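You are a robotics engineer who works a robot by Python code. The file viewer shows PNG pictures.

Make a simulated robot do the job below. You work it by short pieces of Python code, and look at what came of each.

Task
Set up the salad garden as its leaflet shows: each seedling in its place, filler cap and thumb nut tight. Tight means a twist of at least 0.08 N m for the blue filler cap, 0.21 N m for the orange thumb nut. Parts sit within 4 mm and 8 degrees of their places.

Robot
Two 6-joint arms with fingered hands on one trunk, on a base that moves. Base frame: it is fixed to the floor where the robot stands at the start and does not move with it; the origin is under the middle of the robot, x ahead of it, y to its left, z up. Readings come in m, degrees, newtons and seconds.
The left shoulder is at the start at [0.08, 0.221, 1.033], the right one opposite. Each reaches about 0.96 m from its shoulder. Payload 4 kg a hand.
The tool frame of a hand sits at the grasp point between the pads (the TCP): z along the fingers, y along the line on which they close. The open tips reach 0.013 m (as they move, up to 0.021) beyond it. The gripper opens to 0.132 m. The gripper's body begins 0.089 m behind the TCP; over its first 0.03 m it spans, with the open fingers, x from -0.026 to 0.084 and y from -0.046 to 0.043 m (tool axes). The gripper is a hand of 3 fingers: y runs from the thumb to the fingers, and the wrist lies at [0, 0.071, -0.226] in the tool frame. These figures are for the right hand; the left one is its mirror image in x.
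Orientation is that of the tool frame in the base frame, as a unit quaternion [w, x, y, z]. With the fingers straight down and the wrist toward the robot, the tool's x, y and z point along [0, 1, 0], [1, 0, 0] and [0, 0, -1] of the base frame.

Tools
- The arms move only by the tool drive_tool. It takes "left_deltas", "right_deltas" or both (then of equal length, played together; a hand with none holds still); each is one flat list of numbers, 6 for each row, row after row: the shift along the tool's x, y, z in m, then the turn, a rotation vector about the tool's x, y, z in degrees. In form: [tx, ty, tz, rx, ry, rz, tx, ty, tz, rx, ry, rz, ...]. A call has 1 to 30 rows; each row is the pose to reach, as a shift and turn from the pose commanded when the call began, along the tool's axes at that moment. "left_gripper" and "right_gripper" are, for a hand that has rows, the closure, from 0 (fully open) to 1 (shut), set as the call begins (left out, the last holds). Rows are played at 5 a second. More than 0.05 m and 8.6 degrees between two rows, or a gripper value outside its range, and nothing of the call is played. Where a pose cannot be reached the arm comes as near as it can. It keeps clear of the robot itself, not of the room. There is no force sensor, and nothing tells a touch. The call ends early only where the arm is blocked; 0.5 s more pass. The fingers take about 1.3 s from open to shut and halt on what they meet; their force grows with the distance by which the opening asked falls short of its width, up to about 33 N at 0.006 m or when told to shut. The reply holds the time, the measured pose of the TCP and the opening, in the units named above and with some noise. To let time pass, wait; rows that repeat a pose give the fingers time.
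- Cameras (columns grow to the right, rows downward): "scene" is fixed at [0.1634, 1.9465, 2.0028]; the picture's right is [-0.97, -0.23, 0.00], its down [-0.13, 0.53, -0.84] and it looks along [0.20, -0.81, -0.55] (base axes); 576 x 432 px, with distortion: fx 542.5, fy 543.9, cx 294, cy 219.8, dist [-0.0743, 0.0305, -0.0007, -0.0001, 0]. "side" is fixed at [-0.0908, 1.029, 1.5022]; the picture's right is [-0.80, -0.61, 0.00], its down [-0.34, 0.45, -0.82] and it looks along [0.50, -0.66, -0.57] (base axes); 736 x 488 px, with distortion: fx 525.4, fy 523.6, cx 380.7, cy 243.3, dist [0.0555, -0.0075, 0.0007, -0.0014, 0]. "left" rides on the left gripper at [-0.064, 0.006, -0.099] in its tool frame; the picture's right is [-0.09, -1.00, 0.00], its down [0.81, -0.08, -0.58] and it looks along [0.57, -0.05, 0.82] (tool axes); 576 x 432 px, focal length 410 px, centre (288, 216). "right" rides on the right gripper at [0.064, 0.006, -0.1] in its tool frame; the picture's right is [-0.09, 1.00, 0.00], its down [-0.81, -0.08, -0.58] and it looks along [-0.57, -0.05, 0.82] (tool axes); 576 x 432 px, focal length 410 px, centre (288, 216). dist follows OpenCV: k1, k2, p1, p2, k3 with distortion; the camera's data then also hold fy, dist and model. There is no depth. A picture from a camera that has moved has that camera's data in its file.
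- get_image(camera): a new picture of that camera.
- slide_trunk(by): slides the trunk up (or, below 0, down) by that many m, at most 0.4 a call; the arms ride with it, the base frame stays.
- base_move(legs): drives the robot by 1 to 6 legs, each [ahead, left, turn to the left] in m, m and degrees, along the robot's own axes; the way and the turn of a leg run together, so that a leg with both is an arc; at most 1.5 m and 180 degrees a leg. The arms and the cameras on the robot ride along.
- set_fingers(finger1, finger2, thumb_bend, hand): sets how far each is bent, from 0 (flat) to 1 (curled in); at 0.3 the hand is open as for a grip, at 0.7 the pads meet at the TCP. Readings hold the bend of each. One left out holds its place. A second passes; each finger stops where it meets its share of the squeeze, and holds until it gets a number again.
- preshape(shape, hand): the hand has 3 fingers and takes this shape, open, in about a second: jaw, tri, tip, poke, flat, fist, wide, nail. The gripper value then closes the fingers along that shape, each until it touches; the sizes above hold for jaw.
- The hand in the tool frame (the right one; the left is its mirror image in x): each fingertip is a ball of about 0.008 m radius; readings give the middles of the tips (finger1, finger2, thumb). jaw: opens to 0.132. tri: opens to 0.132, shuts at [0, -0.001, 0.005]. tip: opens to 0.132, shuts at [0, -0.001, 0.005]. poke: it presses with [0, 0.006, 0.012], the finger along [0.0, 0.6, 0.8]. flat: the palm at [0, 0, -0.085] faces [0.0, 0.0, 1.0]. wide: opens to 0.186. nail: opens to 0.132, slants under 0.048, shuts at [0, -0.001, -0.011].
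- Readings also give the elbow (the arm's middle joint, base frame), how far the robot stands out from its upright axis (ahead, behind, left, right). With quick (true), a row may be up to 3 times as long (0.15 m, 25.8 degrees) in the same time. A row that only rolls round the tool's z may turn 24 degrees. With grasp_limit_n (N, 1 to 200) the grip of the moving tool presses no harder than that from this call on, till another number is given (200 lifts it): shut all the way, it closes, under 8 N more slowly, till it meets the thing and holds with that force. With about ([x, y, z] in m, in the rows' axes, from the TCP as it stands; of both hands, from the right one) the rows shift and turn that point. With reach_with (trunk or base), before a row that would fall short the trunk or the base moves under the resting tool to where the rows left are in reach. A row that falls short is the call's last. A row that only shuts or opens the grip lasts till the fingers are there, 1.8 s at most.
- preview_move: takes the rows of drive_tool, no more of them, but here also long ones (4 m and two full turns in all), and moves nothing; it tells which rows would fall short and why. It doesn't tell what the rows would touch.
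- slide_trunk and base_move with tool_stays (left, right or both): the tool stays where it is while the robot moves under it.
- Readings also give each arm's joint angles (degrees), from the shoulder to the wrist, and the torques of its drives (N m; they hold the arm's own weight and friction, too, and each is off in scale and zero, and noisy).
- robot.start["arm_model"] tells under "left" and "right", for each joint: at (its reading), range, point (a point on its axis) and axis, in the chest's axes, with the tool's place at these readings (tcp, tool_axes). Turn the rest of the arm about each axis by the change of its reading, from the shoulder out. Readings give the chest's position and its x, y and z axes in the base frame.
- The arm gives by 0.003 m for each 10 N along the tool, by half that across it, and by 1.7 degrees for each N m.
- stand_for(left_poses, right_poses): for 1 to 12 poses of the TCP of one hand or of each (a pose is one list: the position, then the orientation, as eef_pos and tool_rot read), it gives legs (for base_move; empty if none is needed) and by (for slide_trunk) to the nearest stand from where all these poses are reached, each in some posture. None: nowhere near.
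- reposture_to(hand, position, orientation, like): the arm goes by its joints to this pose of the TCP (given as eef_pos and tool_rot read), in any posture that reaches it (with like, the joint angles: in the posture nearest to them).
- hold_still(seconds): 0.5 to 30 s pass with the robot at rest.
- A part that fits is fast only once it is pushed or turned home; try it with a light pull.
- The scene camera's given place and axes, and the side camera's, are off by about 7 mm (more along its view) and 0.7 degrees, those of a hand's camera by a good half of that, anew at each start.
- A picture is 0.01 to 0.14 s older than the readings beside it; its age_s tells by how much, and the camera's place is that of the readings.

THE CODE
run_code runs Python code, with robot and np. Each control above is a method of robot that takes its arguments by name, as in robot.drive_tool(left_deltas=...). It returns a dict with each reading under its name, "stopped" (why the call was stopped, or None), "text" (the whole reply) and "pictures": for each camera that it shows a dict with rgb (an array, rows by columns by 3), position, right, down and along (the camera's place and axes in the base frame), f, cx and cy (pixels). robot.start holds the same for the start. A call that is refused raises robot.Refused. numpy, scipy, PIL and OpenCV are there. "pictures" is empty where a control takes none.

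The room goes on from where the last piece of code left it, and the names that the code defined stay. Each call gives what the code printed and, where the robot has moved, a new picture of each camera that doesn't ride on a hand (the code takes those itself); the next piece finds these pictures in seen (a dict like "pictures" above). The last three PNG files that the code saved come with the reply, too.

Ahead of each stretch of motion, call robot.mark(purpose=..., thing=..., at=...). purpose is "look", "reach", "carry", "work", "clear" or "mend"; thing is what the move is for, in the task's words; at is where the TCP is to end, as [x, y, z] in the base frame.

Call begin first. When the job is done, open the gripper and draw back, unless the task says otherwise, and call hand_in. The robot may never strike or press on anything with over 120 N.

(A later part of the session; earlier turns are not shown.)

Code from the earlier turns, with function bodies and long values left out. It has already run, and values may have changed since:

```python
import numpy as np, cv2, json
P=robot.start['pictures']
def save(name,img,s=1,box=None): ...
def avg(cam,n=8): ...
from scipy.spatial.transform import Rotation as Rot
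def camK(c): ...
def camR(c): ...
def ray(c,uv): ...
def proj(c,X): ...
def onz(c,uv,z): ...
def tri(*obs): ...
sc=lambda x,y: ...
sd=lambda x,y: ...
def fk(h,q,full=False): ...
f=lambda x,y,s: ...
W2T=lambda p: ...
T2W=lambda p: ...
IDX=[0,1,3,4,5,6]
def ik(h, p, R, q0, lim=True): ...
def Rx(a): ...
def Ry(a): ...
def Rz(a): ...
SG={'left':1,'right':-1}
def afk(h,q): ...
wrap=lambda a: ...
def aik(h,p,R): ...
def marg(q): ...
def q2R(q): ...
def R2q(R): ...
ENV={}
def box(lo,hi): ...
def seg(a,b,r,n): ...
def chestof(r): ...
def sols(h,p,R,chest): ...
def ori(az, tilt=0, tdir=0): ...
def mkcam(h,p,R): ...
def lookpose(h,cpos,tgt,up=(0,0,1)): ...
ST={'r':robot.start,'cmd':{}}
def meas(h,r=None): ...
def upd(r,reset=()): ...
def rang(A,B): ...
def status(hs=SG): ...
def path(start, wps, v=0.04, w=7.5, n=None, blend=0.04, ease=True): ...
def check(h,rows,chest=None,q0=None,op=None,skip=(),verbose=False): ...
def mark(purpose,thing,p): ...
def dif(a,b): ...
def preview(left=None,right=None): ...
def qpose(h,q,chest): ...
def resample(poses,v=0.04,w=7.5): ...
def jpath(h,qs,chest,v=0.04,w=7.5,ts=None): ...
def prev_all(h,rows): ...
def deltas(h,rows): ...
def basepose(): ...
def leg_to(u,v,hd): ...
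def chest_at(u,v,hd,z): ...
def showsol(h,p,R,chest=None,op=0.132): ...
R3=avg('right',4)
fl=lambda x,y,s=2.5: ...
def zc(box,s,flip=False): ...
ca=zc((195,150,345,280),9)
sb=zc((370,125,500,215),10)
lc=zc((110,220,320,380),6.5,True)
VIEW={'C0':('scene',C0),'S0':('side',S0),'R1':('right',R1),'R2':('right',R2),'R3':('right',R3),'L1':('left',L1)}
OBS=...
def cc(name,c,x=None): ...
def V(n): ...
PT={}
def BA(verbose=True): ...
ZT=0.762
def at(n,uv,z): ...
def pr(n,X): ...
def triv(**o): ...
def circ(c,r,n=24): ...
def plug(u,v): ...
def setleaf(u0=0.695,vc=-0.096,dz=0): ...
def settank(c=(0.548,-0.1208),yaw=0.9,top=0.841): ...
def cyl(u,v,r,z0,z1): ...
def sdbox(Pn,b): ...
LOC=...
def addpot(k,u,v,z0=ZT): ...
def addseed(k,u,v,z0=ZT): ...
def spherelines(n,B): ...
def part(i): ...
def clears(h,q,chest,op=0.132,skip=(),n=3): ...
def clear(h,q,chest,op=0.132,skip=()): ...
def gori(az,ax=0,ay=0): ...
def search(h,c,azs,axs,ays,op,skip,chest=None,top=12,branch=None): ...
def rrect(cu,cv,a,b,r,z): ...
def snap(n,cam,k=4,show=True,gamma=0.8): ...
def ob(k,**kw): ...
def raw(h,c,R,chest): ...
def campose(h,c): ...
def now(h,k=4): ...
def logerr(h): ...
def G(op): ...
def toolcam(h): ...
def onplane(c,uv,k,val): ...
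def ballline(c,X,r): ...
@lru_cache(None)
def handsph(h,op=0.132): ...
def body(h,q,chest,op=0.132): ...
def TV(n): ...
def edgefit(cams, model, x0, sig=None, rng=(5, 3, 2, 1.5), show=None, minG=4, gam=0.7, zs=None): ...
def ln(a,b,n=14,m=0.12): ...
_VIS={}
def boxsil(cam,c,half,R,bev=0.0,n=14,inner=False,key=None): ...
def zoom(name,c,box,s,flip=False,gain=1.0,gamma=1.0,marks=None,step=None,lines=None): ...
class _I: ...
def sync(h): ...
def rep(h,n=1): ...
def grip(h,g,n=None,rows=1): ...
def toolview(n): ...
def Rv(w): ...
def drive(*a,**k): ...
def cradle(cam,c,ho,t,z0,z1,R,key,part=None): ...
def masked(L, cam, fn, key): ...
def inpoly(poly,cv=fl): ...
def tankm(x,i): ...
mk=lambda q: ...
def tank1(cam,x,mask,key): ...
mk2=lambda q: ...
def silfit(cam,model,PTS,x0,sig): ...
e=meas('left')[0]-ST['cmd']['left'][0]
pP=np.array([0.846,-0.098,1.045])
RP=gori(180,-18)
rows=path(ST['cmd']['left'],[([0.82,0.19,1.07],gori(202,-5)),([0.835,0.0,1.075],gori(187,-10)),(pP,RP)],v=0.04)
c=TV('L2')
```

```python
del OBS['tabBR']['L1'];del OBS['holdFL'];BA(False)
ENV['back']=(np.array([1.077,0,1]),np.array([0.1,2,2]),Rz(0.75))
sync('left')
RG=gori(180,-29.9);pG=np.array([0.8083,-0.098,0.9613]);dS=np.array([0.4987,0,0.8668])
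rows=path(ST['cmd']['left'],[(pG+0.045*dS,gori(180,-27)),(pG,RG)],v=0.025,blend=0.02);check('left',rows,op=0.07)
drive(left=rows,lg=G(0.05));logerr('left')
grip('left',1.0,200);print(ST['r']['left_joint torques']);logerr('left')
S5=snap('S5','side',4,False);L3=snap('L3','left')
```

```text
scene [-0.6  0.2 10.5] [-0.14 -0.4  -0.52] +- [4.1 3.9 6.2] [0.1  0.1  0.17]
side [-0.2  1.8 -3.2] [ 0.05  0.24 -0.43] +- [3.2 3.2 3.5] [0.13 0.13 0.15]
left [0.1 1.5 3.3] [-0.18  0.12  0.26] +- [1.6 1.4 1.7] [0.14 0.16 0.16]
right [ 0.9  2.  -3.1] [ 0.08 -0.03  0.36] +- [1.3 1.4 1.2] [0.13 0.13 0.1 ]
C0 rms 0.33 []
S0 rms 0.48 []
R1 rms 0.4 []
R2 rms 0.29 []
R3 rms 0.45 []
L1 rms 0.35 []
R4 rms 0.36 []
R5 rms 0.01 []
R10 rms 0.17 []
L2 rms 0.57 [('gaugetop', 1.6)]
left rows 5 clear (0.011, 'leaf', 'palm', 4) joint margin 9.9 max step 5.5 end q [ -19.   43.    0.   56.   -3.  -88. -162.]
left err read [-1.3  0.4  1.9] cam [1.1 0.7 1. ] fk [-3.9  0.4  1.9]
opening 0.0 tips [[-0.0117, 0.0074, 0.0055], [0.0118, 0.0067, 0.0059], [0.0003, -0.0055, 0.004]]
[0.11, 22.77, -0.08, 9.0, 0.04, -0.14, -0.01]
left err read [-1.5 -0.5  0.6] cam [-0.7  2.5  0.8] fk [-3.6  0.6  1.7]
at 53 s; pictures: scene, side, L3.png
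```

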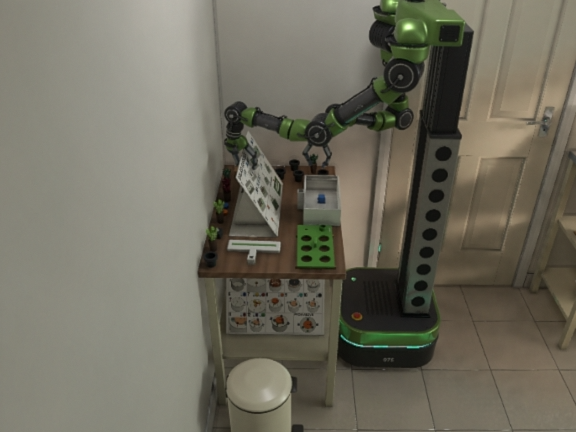

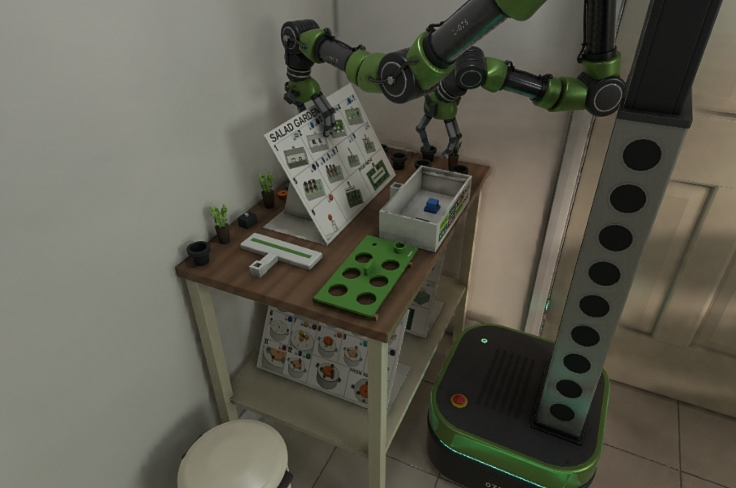

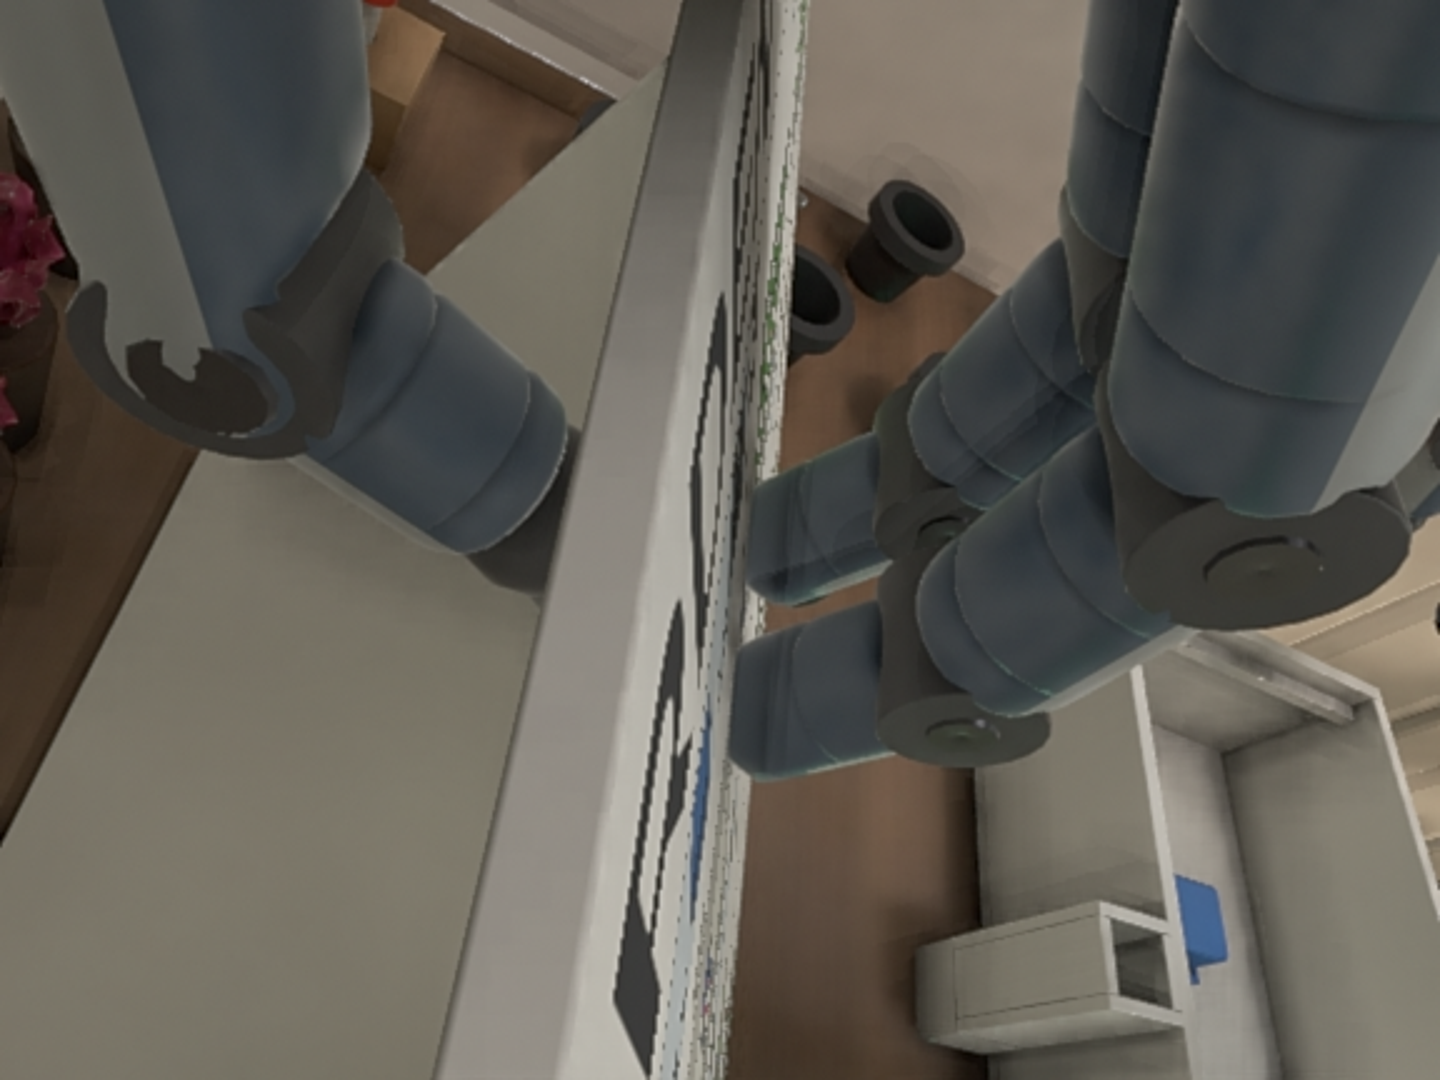

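```python
pc=ST['cmd']['left'][0]
mark('carry','leaflet',pc+[-0.004,0,0.008])
drive(left=[(pc+[-0.002,0,0.004],RG),(pc+[-0.004,0,0.008],RG)],tol=0.02);logerr('left');print(ST['r']['left_joint torques'],ST['r']['left_fingertips'])
S6=snap('S6','side',4,False);L4=snap('L4','left',show=False)
save('d1.png',dif(S5['rgb'],S6['rgb']),4,(200,50,440,290));save('d2.png',dif(L3['rgb'],L4['rgb'])[::-1,::-1],1.5)
```

```text
left err read [-1.1  1.5  0.6] cam [-0.9  2.4 -1. ] fk [-3.5  0.3  0.6]
[-0.12, 23.02, -0.09, 8.91, -0.01, -0.23, -0.03] [[-0.0117, 0.0074, 0.0055], [0.0118, 0.0067, 0.0059], [0.0003, -0.0055, 0.004]]
at 54 s; pictures: scene, side, d1.png, d2.png
```

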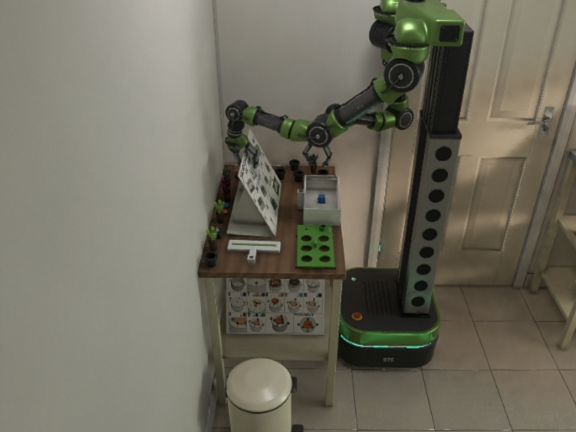

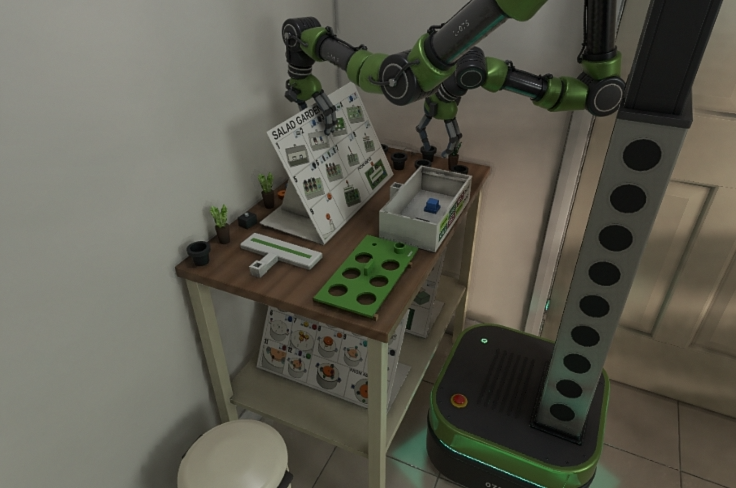

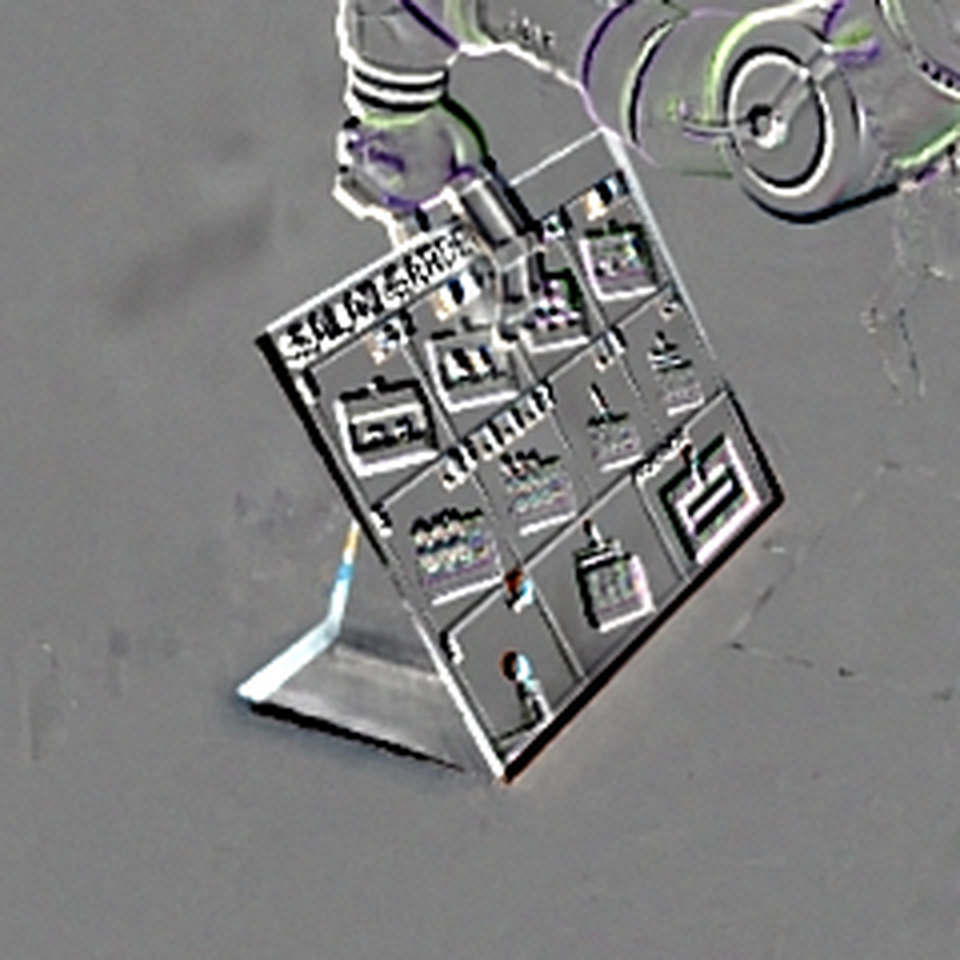

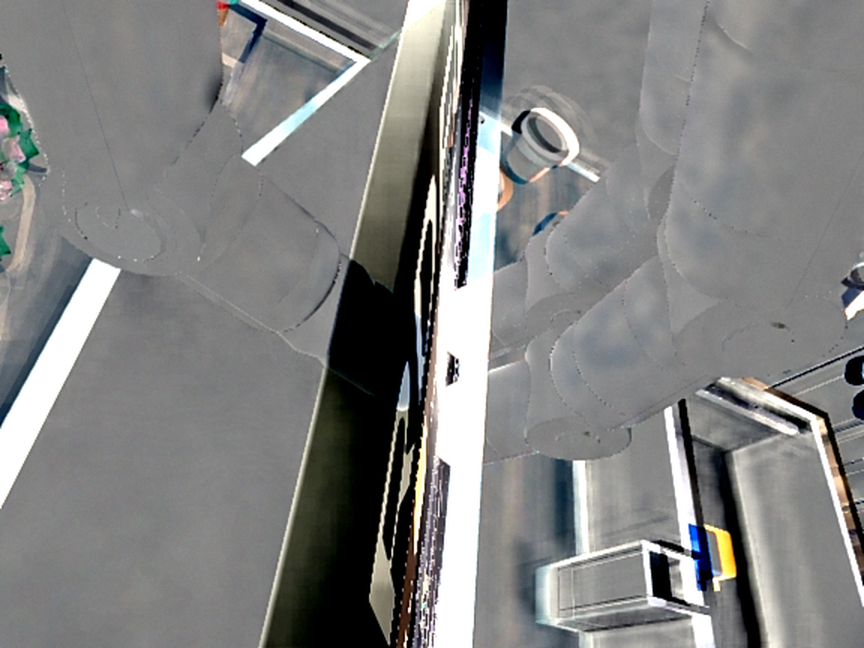

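```python
rows=path(ST['cmd']['left'],[([0.778,-0.098,0.978],RG),([0.757,-0.098,1.0],RG),([0.752,-0.092,1.05],RG)],v=0.012,blend=0.012);check('left',rows,op=0.005,skip=[k for k in ENV if k.startswith(('leaf','gus'))])
mark('carry','leaflet',[0.31,0.52,0.90])
drive(left=rows);logerr('left');print(ST['r']['left_joint torques'])
S7=snap('S7','side',4,False);C7=snap('C7','scene',4,False);L5=snap('L5','left',show=False)
zoom('a.png',S7,(170,20,500,320),3.6,gamma=0.7);zoom('b.png',C7,(195,90,355,280),5,gamma=0.7);zoom('c.png',L5,(0,0,576,432),1.5,flip=True,gamma=0.8)
```

```text
left rows 11 clear (0.07, 'back', 'palm', 0) joint margin 6.3 max step 3.9 end q [ -20.   36.    0.   82.   -4. -109. -162.]
left err read [1.1 1.9 1.8] cam [1.3 2.8 2.1] fk [-2.6  1.8  2. ]
[-0.58, 21.81, -0.13, 8.14, 0.03, -0.29, 0.03]
at 57 s; pictures: scene, side, a.png, b.png, c.png
```

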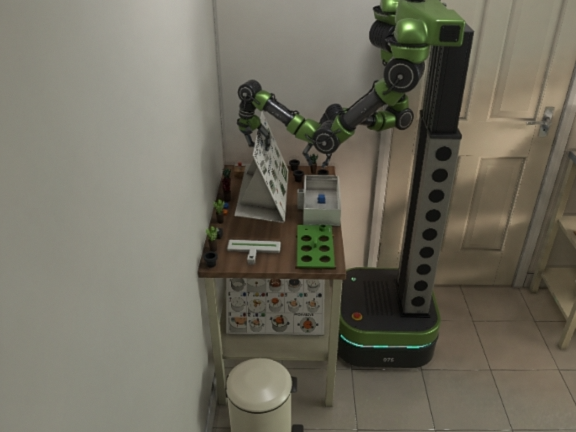

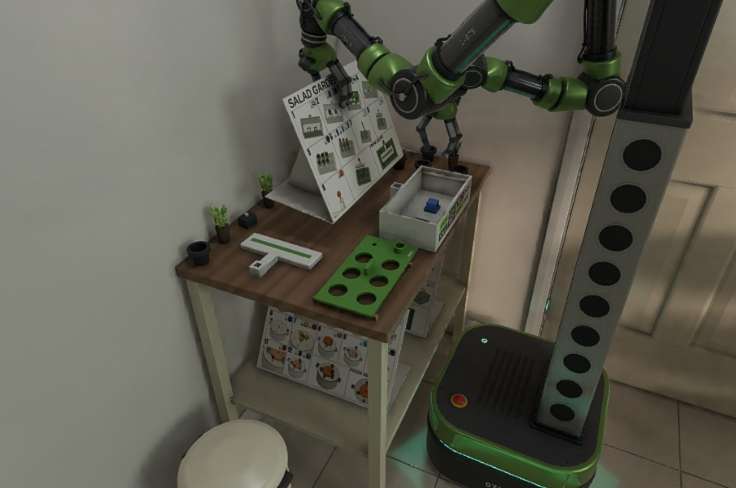

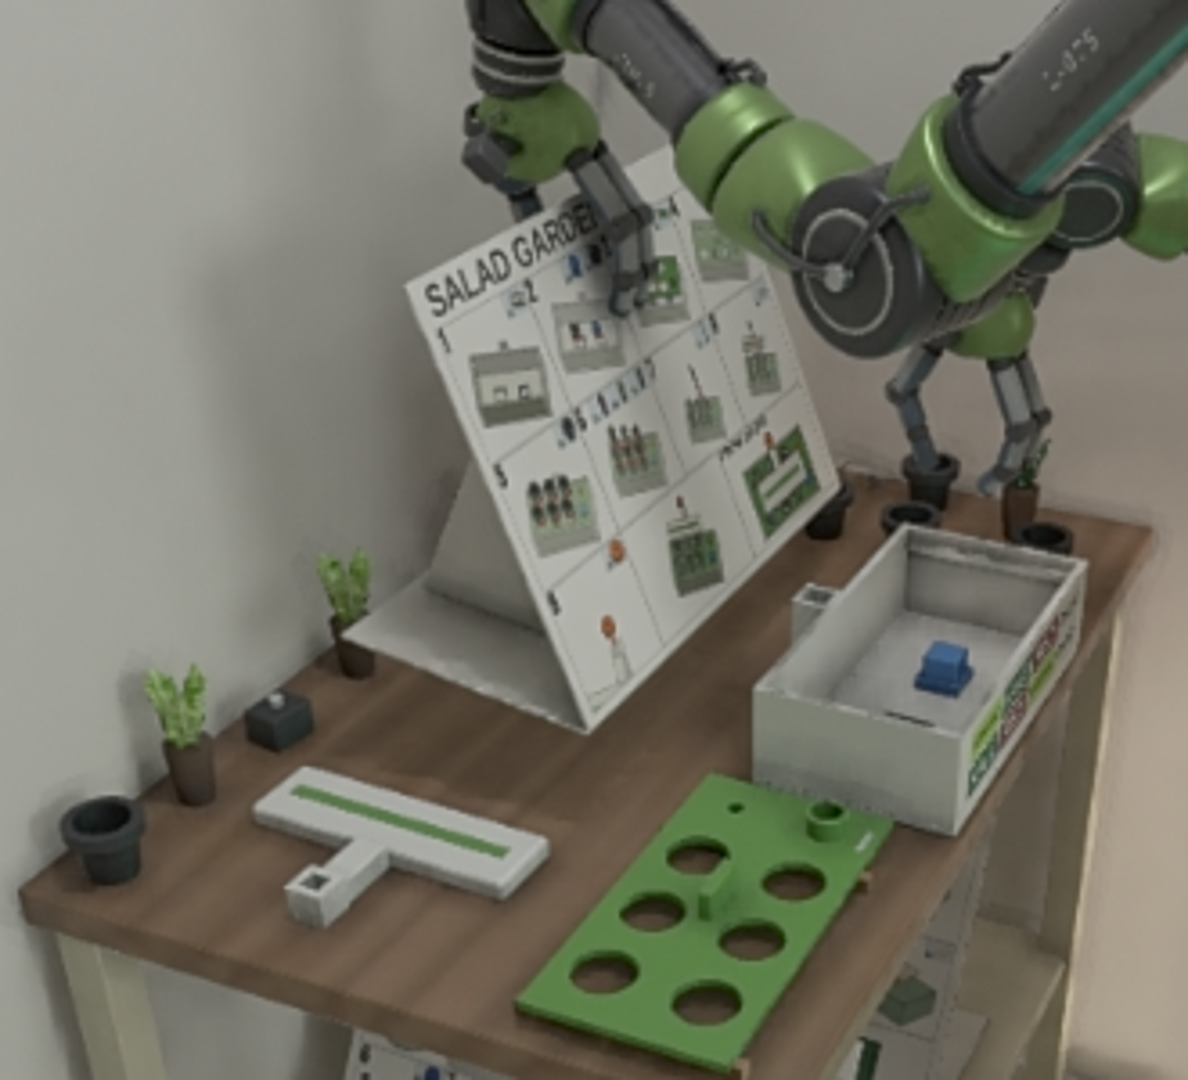

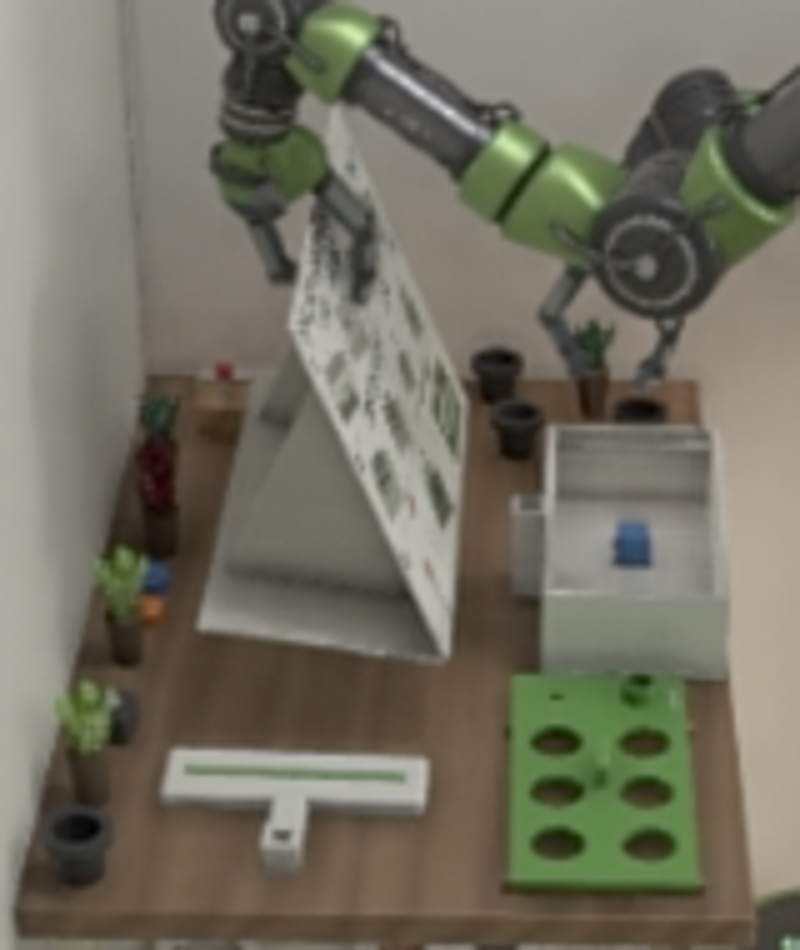

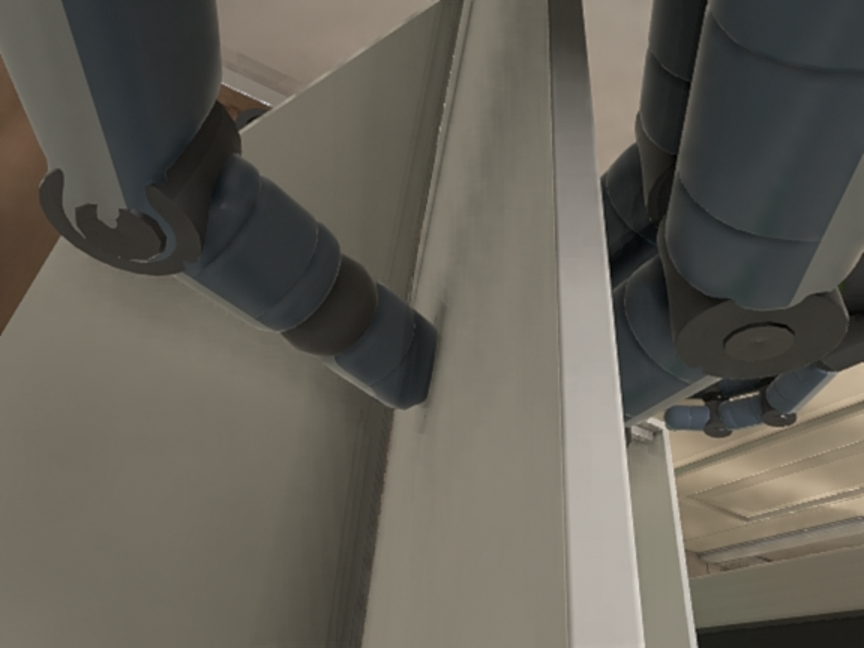

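```python
s7=zc((170,20,500,320),3.6);c7=zc((195,90,355,280),5)
for k,a,b in(('BL',(587,733),(447,658)),('back',(340,636),(198,628)),('TL',(405,285),(290,325)),('BR',(838,490),(467,400))):print(k,triv(S7=s7(*a),C7=c7(*b)))
def leafpts(p,az,sw=12):
    # leaflet points when the pinch (tips) is at p, turned az-180, swung by sw
    g=np.array([0.8061,-0.098,0.9574]);L=[]
    for v in np.linspace(-0.308,0.112,8):
        for a,b in(([0.695,v,0.762],[0.845,v,1.026]),([0.695,v,0.762],[0.887,v,0.762])):L.append(np.linspace(a,b,6))
    return (np.vstack(L)-g)@(Rz(az-180)@Ry(-sw)).T+p-[0,0,0.004]
LEAFK=[k for k in ENV if k.startswith(('leaf','gus'))]
ENV['bin']=cyl(0.74,0.53,0.17,0,0.47)
def leafclear(rows,chest=None):
    chest=chest or chestof(ST['r']);Bq=body('right',np.array(ST['r']['right_joint angles']),chest,0.05);out=[]
    for p,R in rows:
        az=np.degrees(np.arctan2(-R[0,0],R[1,0]))+180 if False else np.degrees(np.arctan2(R[0,0],-R[1,0]))+180
        X=np.vstack([leafpts(p,az,s) for s in(7,14)]);b=min((float(sdbox(X,e).min().round(3)),k) for k,e in ENV.items() if k not in LEAFK)
        out.append(b+(float((np.linalg.norm(X[:,None]-Bq[None,:,:3],axis=2)-Bq[:,3]).min().round(3)),round(az)))
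    return out
W=[([0.75,-0.05,1.09],gori(183,-24)),([0.725,0.07,1.10],gori(196,-20)),([0.665,0.25,1.09],gori(222,-20)),([0.53,0.43,1.03],gori(252,-20)),([0.31,0.53,0.93],gori(284,-20))]
rows=path(ST['cmd']['left'],W,v=0.033,w=6,blend=0.06)
check('left',rows,op=0.005,skip=LEAFK);print(leafclear(rows));print(preview(left=rows))
```

```text
BL (array([0.6664, 0.1277, 0.8455]), [0.0012, 0.0012])
back (array([0.8569, 0.1247, 0.8682]), [0.0001, 0.0001])
TL (array([0.7773, 0.1203, 1.1225]), [0.0014, 0.0014])
BR (array([ 0.6669, -0.2956,  0.8405]), [0.0021, 0.0021])
left rows 28 clear (0.121, 'back', 'palm', 0) joint margin -3.8 max step 6.3 end q [  85.   11.    0.  101.   -6.  -93. -162.]
[(0.041, 'red1_lv', 0.101, 181), (0.052, 'sock', 0.101, 183), (0.059, 'sock', 0.101, 186), (0.062, 'red1_lv', 0.104, 189), (0.059, 'red1_lv', 0.116, 192), (0.07, 'red1_lv', 0.134, 196), (0.069, 'tankB', 0.157, 200), (0.063, 'rom2_lv', 0.182, 204), (0.056, 'rom2_lv', 0.21, 209), (0.07, 'back', 0.24, 213), (0.073, 'back', 0.271, 217), (0.062, 'rom1_lv', 0.301, 222), (0.054, 'rom1_lv', 0.331, 226), (0.068, 'rom1_lv', 0.36, 230), (0.066, 'deck', 0.389, 234), (0.058, 'deck', 0.42, 238), (0.05, 'deck', 0.452, 242), (0.041, 'deck', 0.484, 246), (0.035, 'deck', 0.512, 251), (0.033, 'deck', 0.536, 255), (0.028, 'deck', 0.557, 259), (0.027, 'table', 0.577, 262), (0.041, 'table', 0.598, 266), (0.065, 'table', 0.619, 270), (0.084, 'table', 0.641, 274), (0.103, 'table', 0.663, 278), (0.123, 'table', 0.684, 282), (0.134, 'table', 0.695, 284)]
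['left hand would fall short: row 5, 6, 7, 8, 9, 10, 11, 12, 13, 14, 15, 16, 17 (row 5: joint 5 at its end (1 is at the shoulder); short by 0.033 m and 4.0 degrees; another posture of the arm reaches the last pose; with reach_with the robot looks for a place from which the rows are in reach)']
at 57 s; pictures: scene, side
```

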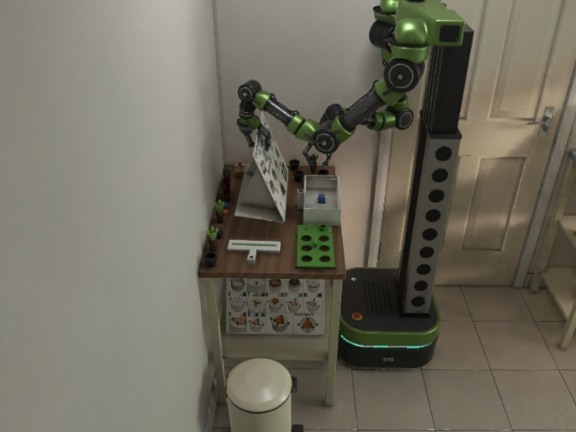

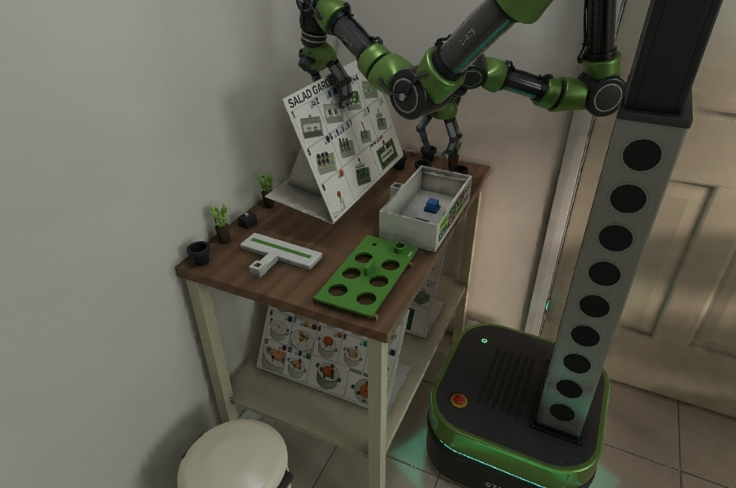

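```python
W=[([0.75,-0.05,1.075],gori(183,-21)),([0.725,0.07,1.08],gori(196,-16)),([0.665,0.25,1.075],gori(222,-16)),([0.535,0.44,1.045],gori(252,-16)),([0.31,0.53,0.95],gori(284,-16))]
rowsLeaf=path(ST['cmd']['left'],W,v=0.033,w=6,blend=0.06)
q=check('left',rowsLeaf,op=0.005,skip=LEAFK);lc_=leafclear(rowsLeaf);print(min(lc_),min(x[2] for x in lc_));bad=preview(left=rowsLeaf);print(bad)
if not bad and min(lc_)[0]>0.025:
    drive(left=rowsLeaf);status(['left'])
    for k in LEAFK: del ENV[k]
    S8=snap('S8','side',6);C8=snap('C8','scene',6,False);L6=snap('L6','left',show=False);zoom('c.png',L6,(0,0,576,432),1.5,flip=True,gamma=0.8)
```

```text
left rows 27 clear (0.123, 'back', 'palm', 0) joint margin 1.3 max step 7.5 end q [  84.   10.    0.  106.   -8.  -93. -162.]
(0.038, 'red1_lv', 0.102, 181) 0.102
[]
left p [0.3099 0.5321 0.9523] err mm [-0.1  2.1  2.3] rot [ 0.2  0.1 -0.1] open 0.0 q [84.0, 10.0, 0.0, 106.8, -8.2, -93.8, -162.2]
t 63.4 stopped None chest [ 0.1869 -0.1168  1.4321]
at 63 s; pictures: scene, side, S8.png, c.png
```

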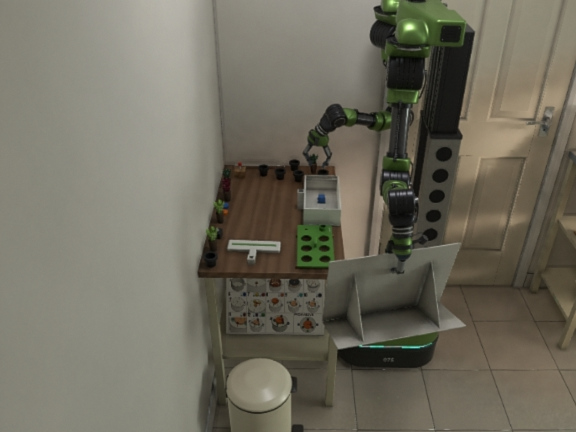

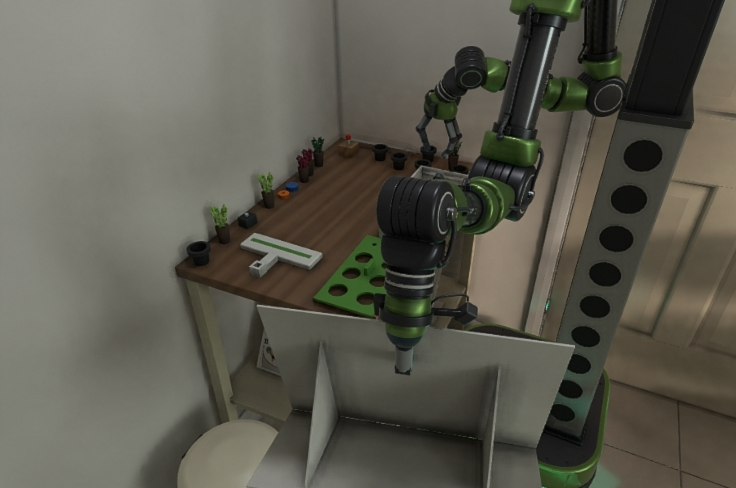

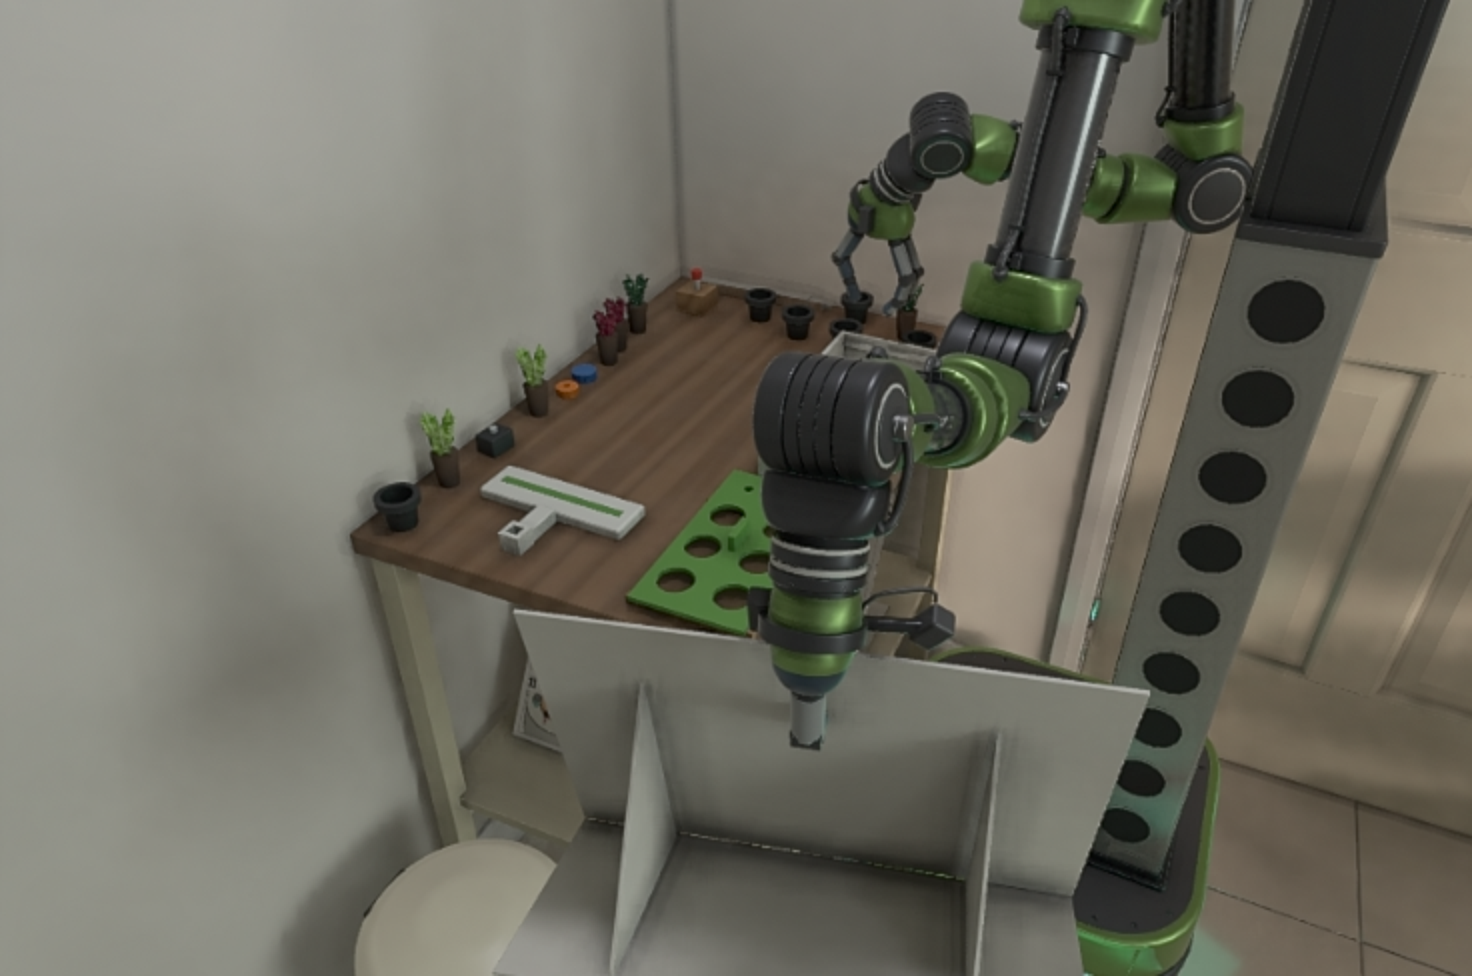

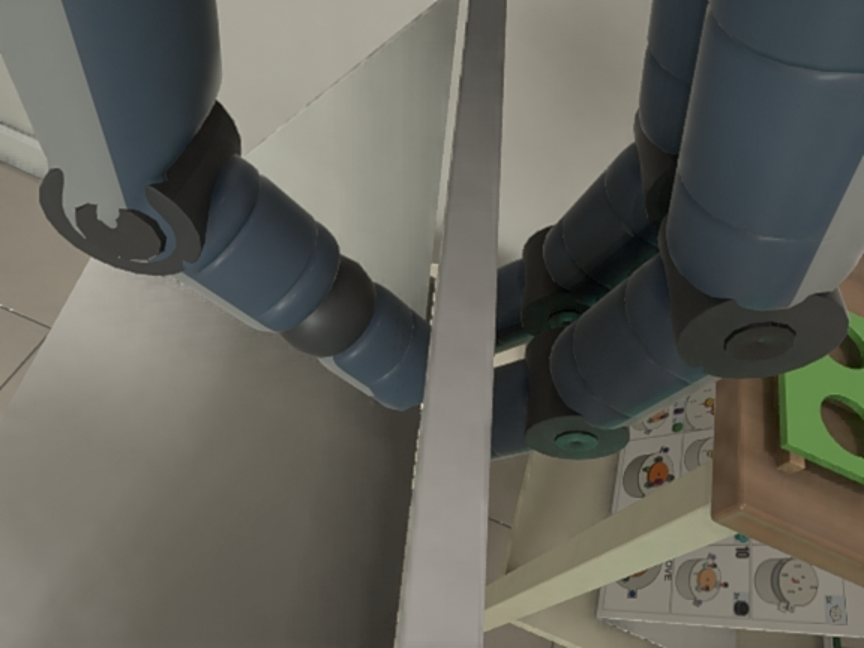

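```python
VIEW['L0']=('left',P['left'])
print('floor things',[at('L0',(x/1.5,y/1.5),0) for x,y in[(540,468),(780,512),(405,540),(232,260),(385,60)]])
_VIS.clear();cams=[TV('L1'),TV('S8')]
xp=edgefit(cams,lambda x,i:boxsil(cams[i],np.array([x[0]+i*x[6],x[1]+i*x[7],ZT+x[5]/2]),[x[3]/2,x[4]/2,x[5]/2],Rz(x[2]),0.002,key=('p',i),n=12 if i==0 else 5),[0.9325,0.110,-7,0.031,0.039,0.022,0,0],sig=[1,1,10,1,1,1,0.001,0.001],rng=(3,2,1.5),show='a.png')
zoom('b.png',S8,(180,120,400,280),6.5,gamma=0.65)
zoom('c.png',R3,(445,365,500,410),14,flip=True,gamma=0.6)
```

```text
floor things [array([0.5399, 1.5462, 0.    ]), array([0.0875, 1.4597, 0.    ]), array([1.0885, 2.4688, 0.    ]), array([1.0989, 1.0047, 0.    ]), array([0.6713, 0.6024, 0.    ])]
fit n 102 / 102 med px 0.13 p85 0.28 x [ 0.9292  0.1138 -7.5852  0.0307  0.0385  0.0273 -0.0009  0.0017]
at 63 s; pictures: a.png, b.png, c.png
```

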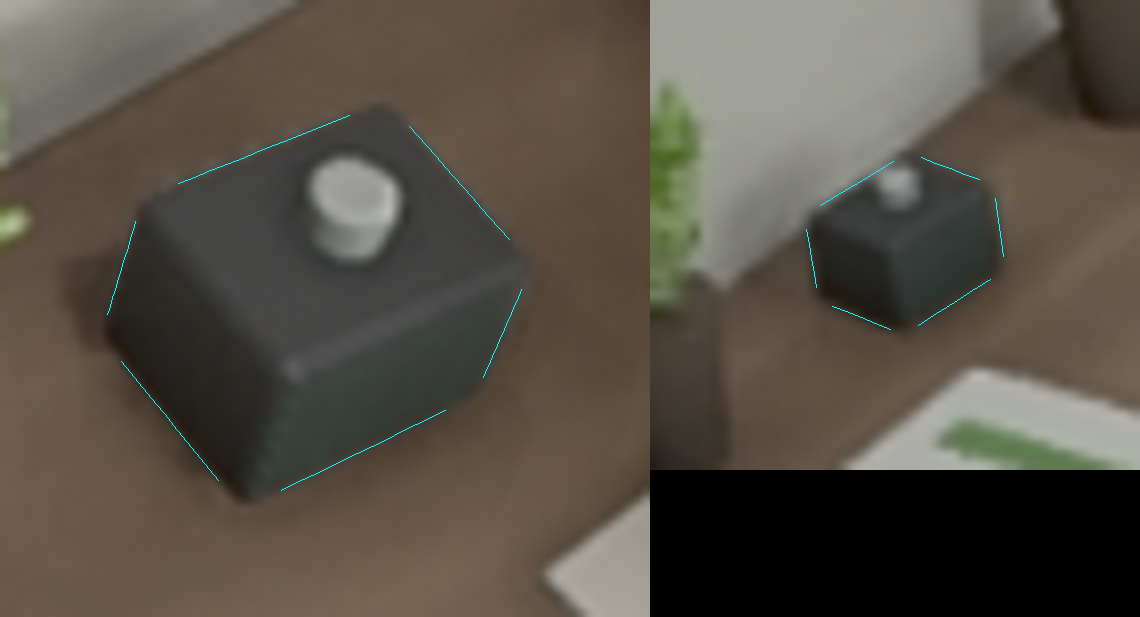

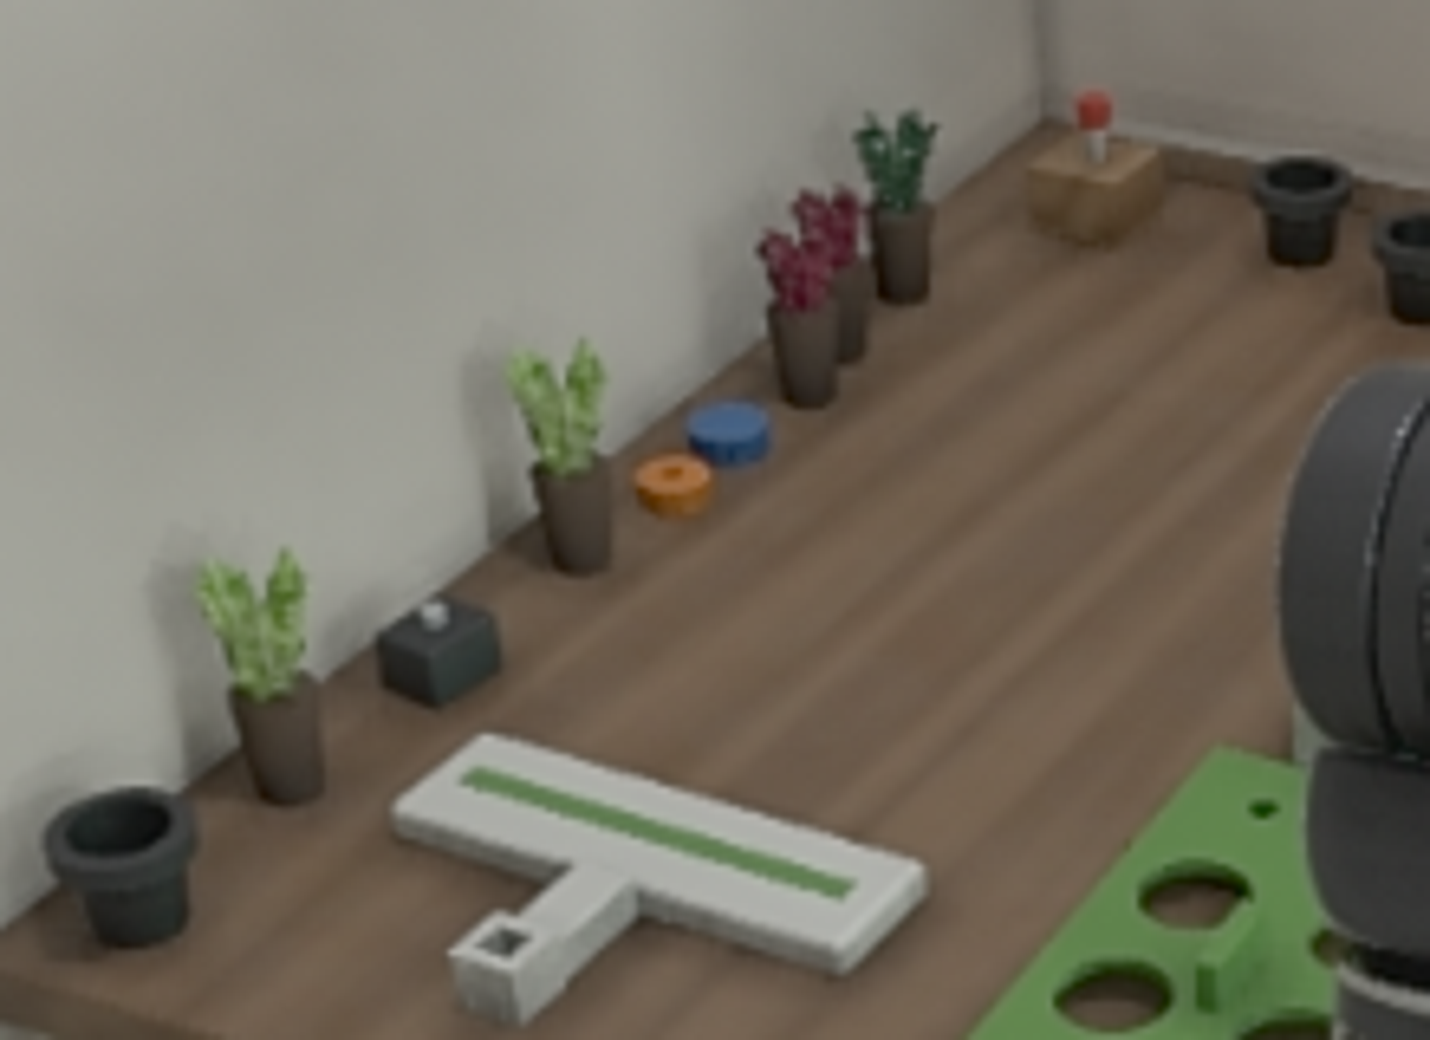

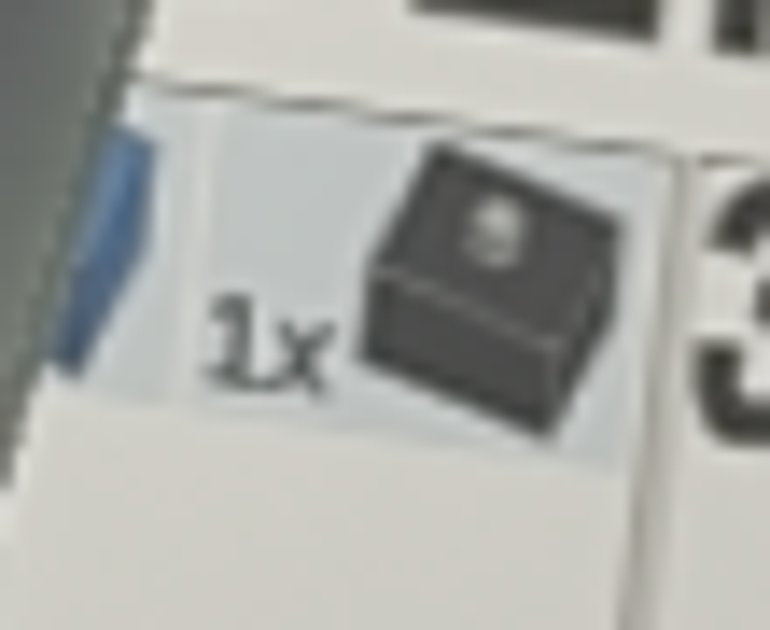

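```python
s8=zc((180,120,400,280),6.5)
for k,p in dict(rom1=(287,782),rom2=(580,557),red1=(809,392),red2=(842,348),kale1=(905,291),potA=(135,920)).items():print(k,at('S8',s8(*p),ZT))
print('nut',triv(S8=s8(674,472),L1=lc(463,747)),'cap',triv(S8=s8(729,421),L2=fl(178,947),L1=lc(578,652)))
ENV['pump']=(np.array([0.929,0.114,0.7755]),np.array([0.0155,0.0195,0.0137]),Rz(-7.6))
def feas(h,poses,chest,ops,skip=(),sgn=None):
    # worst joint margin, reach margin and clearance over key poses (same wrist side throughout)
    qs=[];wc=(9,);wm=99
    for (p,R),op in zip(poses,ops):
        s=[q for q in aik(h,chest[1].T@(p-chest[0]),chest[1].T@R)[:2] if q[5]<0]
        if not s: return None
        q=s[0];qs.append(q);wm=min(wm,marg(q),q[3]-20);wc=min(wc,clear(h,q,chest,op,skip))
    if len({np.sign(q[6]) for q in qs if abs(q[6])>60})>1: wm=-99
    return round(wm,1),wc,[q[IDX].round(0).astype(int).tolist() for q in qs]
def tcp(c,R): return np.array(c,float)-R@[0,0,0.0047]
for vb in(0.10,0.16,0.22,0.28):
  for tz in(1.26,1.32,1.38):
    for ay in(-14,-20):
        Ra=gori(82.4,0,ay);Rb_=gori(89.6,0,ay)
        f_=feas('right',[(tcp([0.929,0.114,0.781],Ra),Ra),(tcp([0.518,-0.058,0.875],Rb_),Rb_),(tcp([0.518,-0.058,0.787],Rb_),Rb_)],chest_at(0.186,vb,0,tz),[0.052,0.04,0.048],('pump',))
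        if f_:print(vb,tz,ay,f_)
```

```text
rom1 [0.9383 0.2003 0.762 ]
rom2 [0.9365 0.0101 0.762 ]
red1 [ 0.9287 -0.1612  0.762 ]
red2 [ 0.9382 -0.2062  0.762 ]
kale1 [ 0.9423 -0.2721  0.762 ]
potA [0.9301 0.2949 0.762 ]
nut (array([ 0.9291, -0.0522,  0.7739]), [0.0, 0.0]) cap (array([ 0.9334, -0.1028,  0.7734]), [0.0003, 0.0006, 0.0006])
0.1 1.26 -20 (np.float64(-13.8), (0.004, 'rom1_lv', 'finger'), [[-28, 61, 16, -43, -90, -42], [-38, -15, 147, -59, -129, -85], [-38, -23, 137, -49, -118, -67]])
0.16 1.26 -14 (np.float64(-8.7), (0.004, 'rom1_lv', 'finger'), [[-22, 55, 30, -41, -95, -55], [-21, -16, 150, -53, -124, -99], [-21, -24, 139, -46, -111, -83]])
0.16 1.26 -20 (np.float64(-4.5), (0.004, 'rom1_lv', 'finger'), [[-23, 48, 42, -44, -96, -54], [-23, -21, 152, -53, -119, -91], [-23, -28, 140, -46, -106, -75]])
0.22 1.26 -14 (np.float64(-4.2), (0.004, 'rom1_lv', 'finger'), [[-17, 47, 44, -42, -97, -63], [-4, -18, 151, -46, -114, -107], [-4, -26, 140, -42, -100, -93]])
0.22 1.26 -20 (np.float64(-6.3), (0.004, 'rom1_lv', 'finger'), [[-18, 42, 52, -44, -96, -61], [-4, -23, 153, -44, -108, -100], [-4, -31, 142, -42, -93, -87]])
0.22 1.32 -14 (np.float64(3.0), (0.004, 'rom1_lv', 'finger'), [[-17, 53, 23, -42, -85, -53], [-4, -25, 144, -43, -104, -97], [-4, -29, 131, -41, -92, -86]])
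0.22 1.32 -20 (np.float64(1.4), (0.004, 'rom1_lv', 'finger'), [[-18, 44, 38, -44, -87, -53], [-4, -30, 146, -42, -97, -91], [-4, -33, 132, -42, -85, -80]])
0.28 1.26 -14 (np.float64(-3.5), (0.004, 'rom1_lv', 'finger'), [[-12, 43, 51, -42, -96, -69], [14, -17, 151, -37, -106, -118], [14, -26, 140, -36, -90, -106]])
0.28 1.26 -20 (np.float64(-5.6), (0.004, 'rom1_lv', 'finger'), [[-13, 39, 59, -44, -94, -67], [15, -22, 153, -34, -98, -112], [15, -30, 141, -34, -82, -102]])
0.28 1.32 -14 (np.float64(3.6), (0.004, 'rom1_lv', 'finger'), [[-12, 46, 37, -42, -87, -61], [14, -24, 143, -36, -95, -109], [14, -28, 131, -36, -81, -99]])
0.28 1.32 -20 (np.float64(2.0), (0.004, 'rom1_lv', 'finger'), [[-13, 40, 47, -44, -86, -59], [15, -28, 145, -34, -87, -105], [15, -32, 132, -35, -73, -95]])
0.28 1.38 -20 (np.float64(2.2), (0.004, 'rom1_lv', 'finger'), [[-13, 47, 22, -46, -74, -47], [15, -31, 136, -35, -77, -98], [15, -32, 122, -38, -65, -89]])
at 63 s; pictures: none, as the robot has not moved
```

```python
LOC.update(rom1=(0.936,0.202),rom2=(0.9365,0.010),red1=(0.928,-0.160),red2=(0.938,-0.207),kale1=(0.941,-0.272))
for k in('rom1','rom2','red1','red2','kale1'):addseed(k,*LOC[k])
for k in('red1','red2'):ENV[k+'_lv']=cyl(*LOC[k],0.021,0.812,0.847)
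ENV['nut']=cyl(0.929,-0.051,0.0165,ZT,0.775);ENV['cap']=cyl(0.9335,-0.102,0.019,ZT,0.775);ENV['deckh']=box([0.54,0.16,0.779],[0.552,0.20,0.80])
def ride(dp):
    for h in SG: ST['cmd'][h]=(ST['cmd'][h][0]+dp,ST['cmd'][h][1])
def resync(h):
    p1,R1_=meas(h);p2,R2_=now(h,1);ST['cmd'][h]=((p1+p2)/2,Rot.from_matrix([R1_,R2_]).mean().as_matrix())
def base_to(u,v,hd=0,stays=None):
    lg=leg_to(u,v,hd);kw={} if not stays else dict(tool_stays=stays)
    r=upd(robot.base_move(legs=[lg],**kw))
    for h in SG:
        if stays not in(h,'both'):resync(h)
    print('base',np.round(basepose(),4),r['stopped']);assert not r['stopped'];return r
def trunk_to(z,stays=None):
    kw={} if not stays else dict(tool_stays=stays)
    r=upd(robot.slide_trunk(by=float(z-ST['r']['chest position'][2]),**kw))
    for h in SG:
        if stays not in(h,'both'):resync(h)
    print('trunk',r['chest position'][2],r['stopped']);assert not r['stopped'];return r
mark('reach','pump',[0.929,0.114,0.786])
base_to(0.184,0.23)
Ra=gori(82.4,0,-17)
rows=path(ST['cmd']['right'],[([0.70,0.11,0.965],gori(130,0,-8)),([0.855,0.114,0.985],Ra)]);check('right',rows,op=0.05)
drive(right=rows,rg=G(0.051));logerr('right')
trunk_to(1.33);status(['right'])
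R11=snap('R11','right')
```

```text
base [ 0.184  0.162 -0.3  ] stopped in leg 1: the robot was blocked (the scanner: something stands in the base's way); the commanded pose is now the measured one
Traceback (most recent call last):
  File "code67", line 23, in <module>
    base_to(0.184,0.23)
    ~~~~~~~^^^^^^^^^^^^
  File "code67", line 15, in base_to
    print('base',np.round(basepose(),4),r['stopped']);assert not r['stopped'];return r
                                                             ^^^^^^^^^^^^^^^^
AssertionError
at 70 s; pictures: scene, side
```

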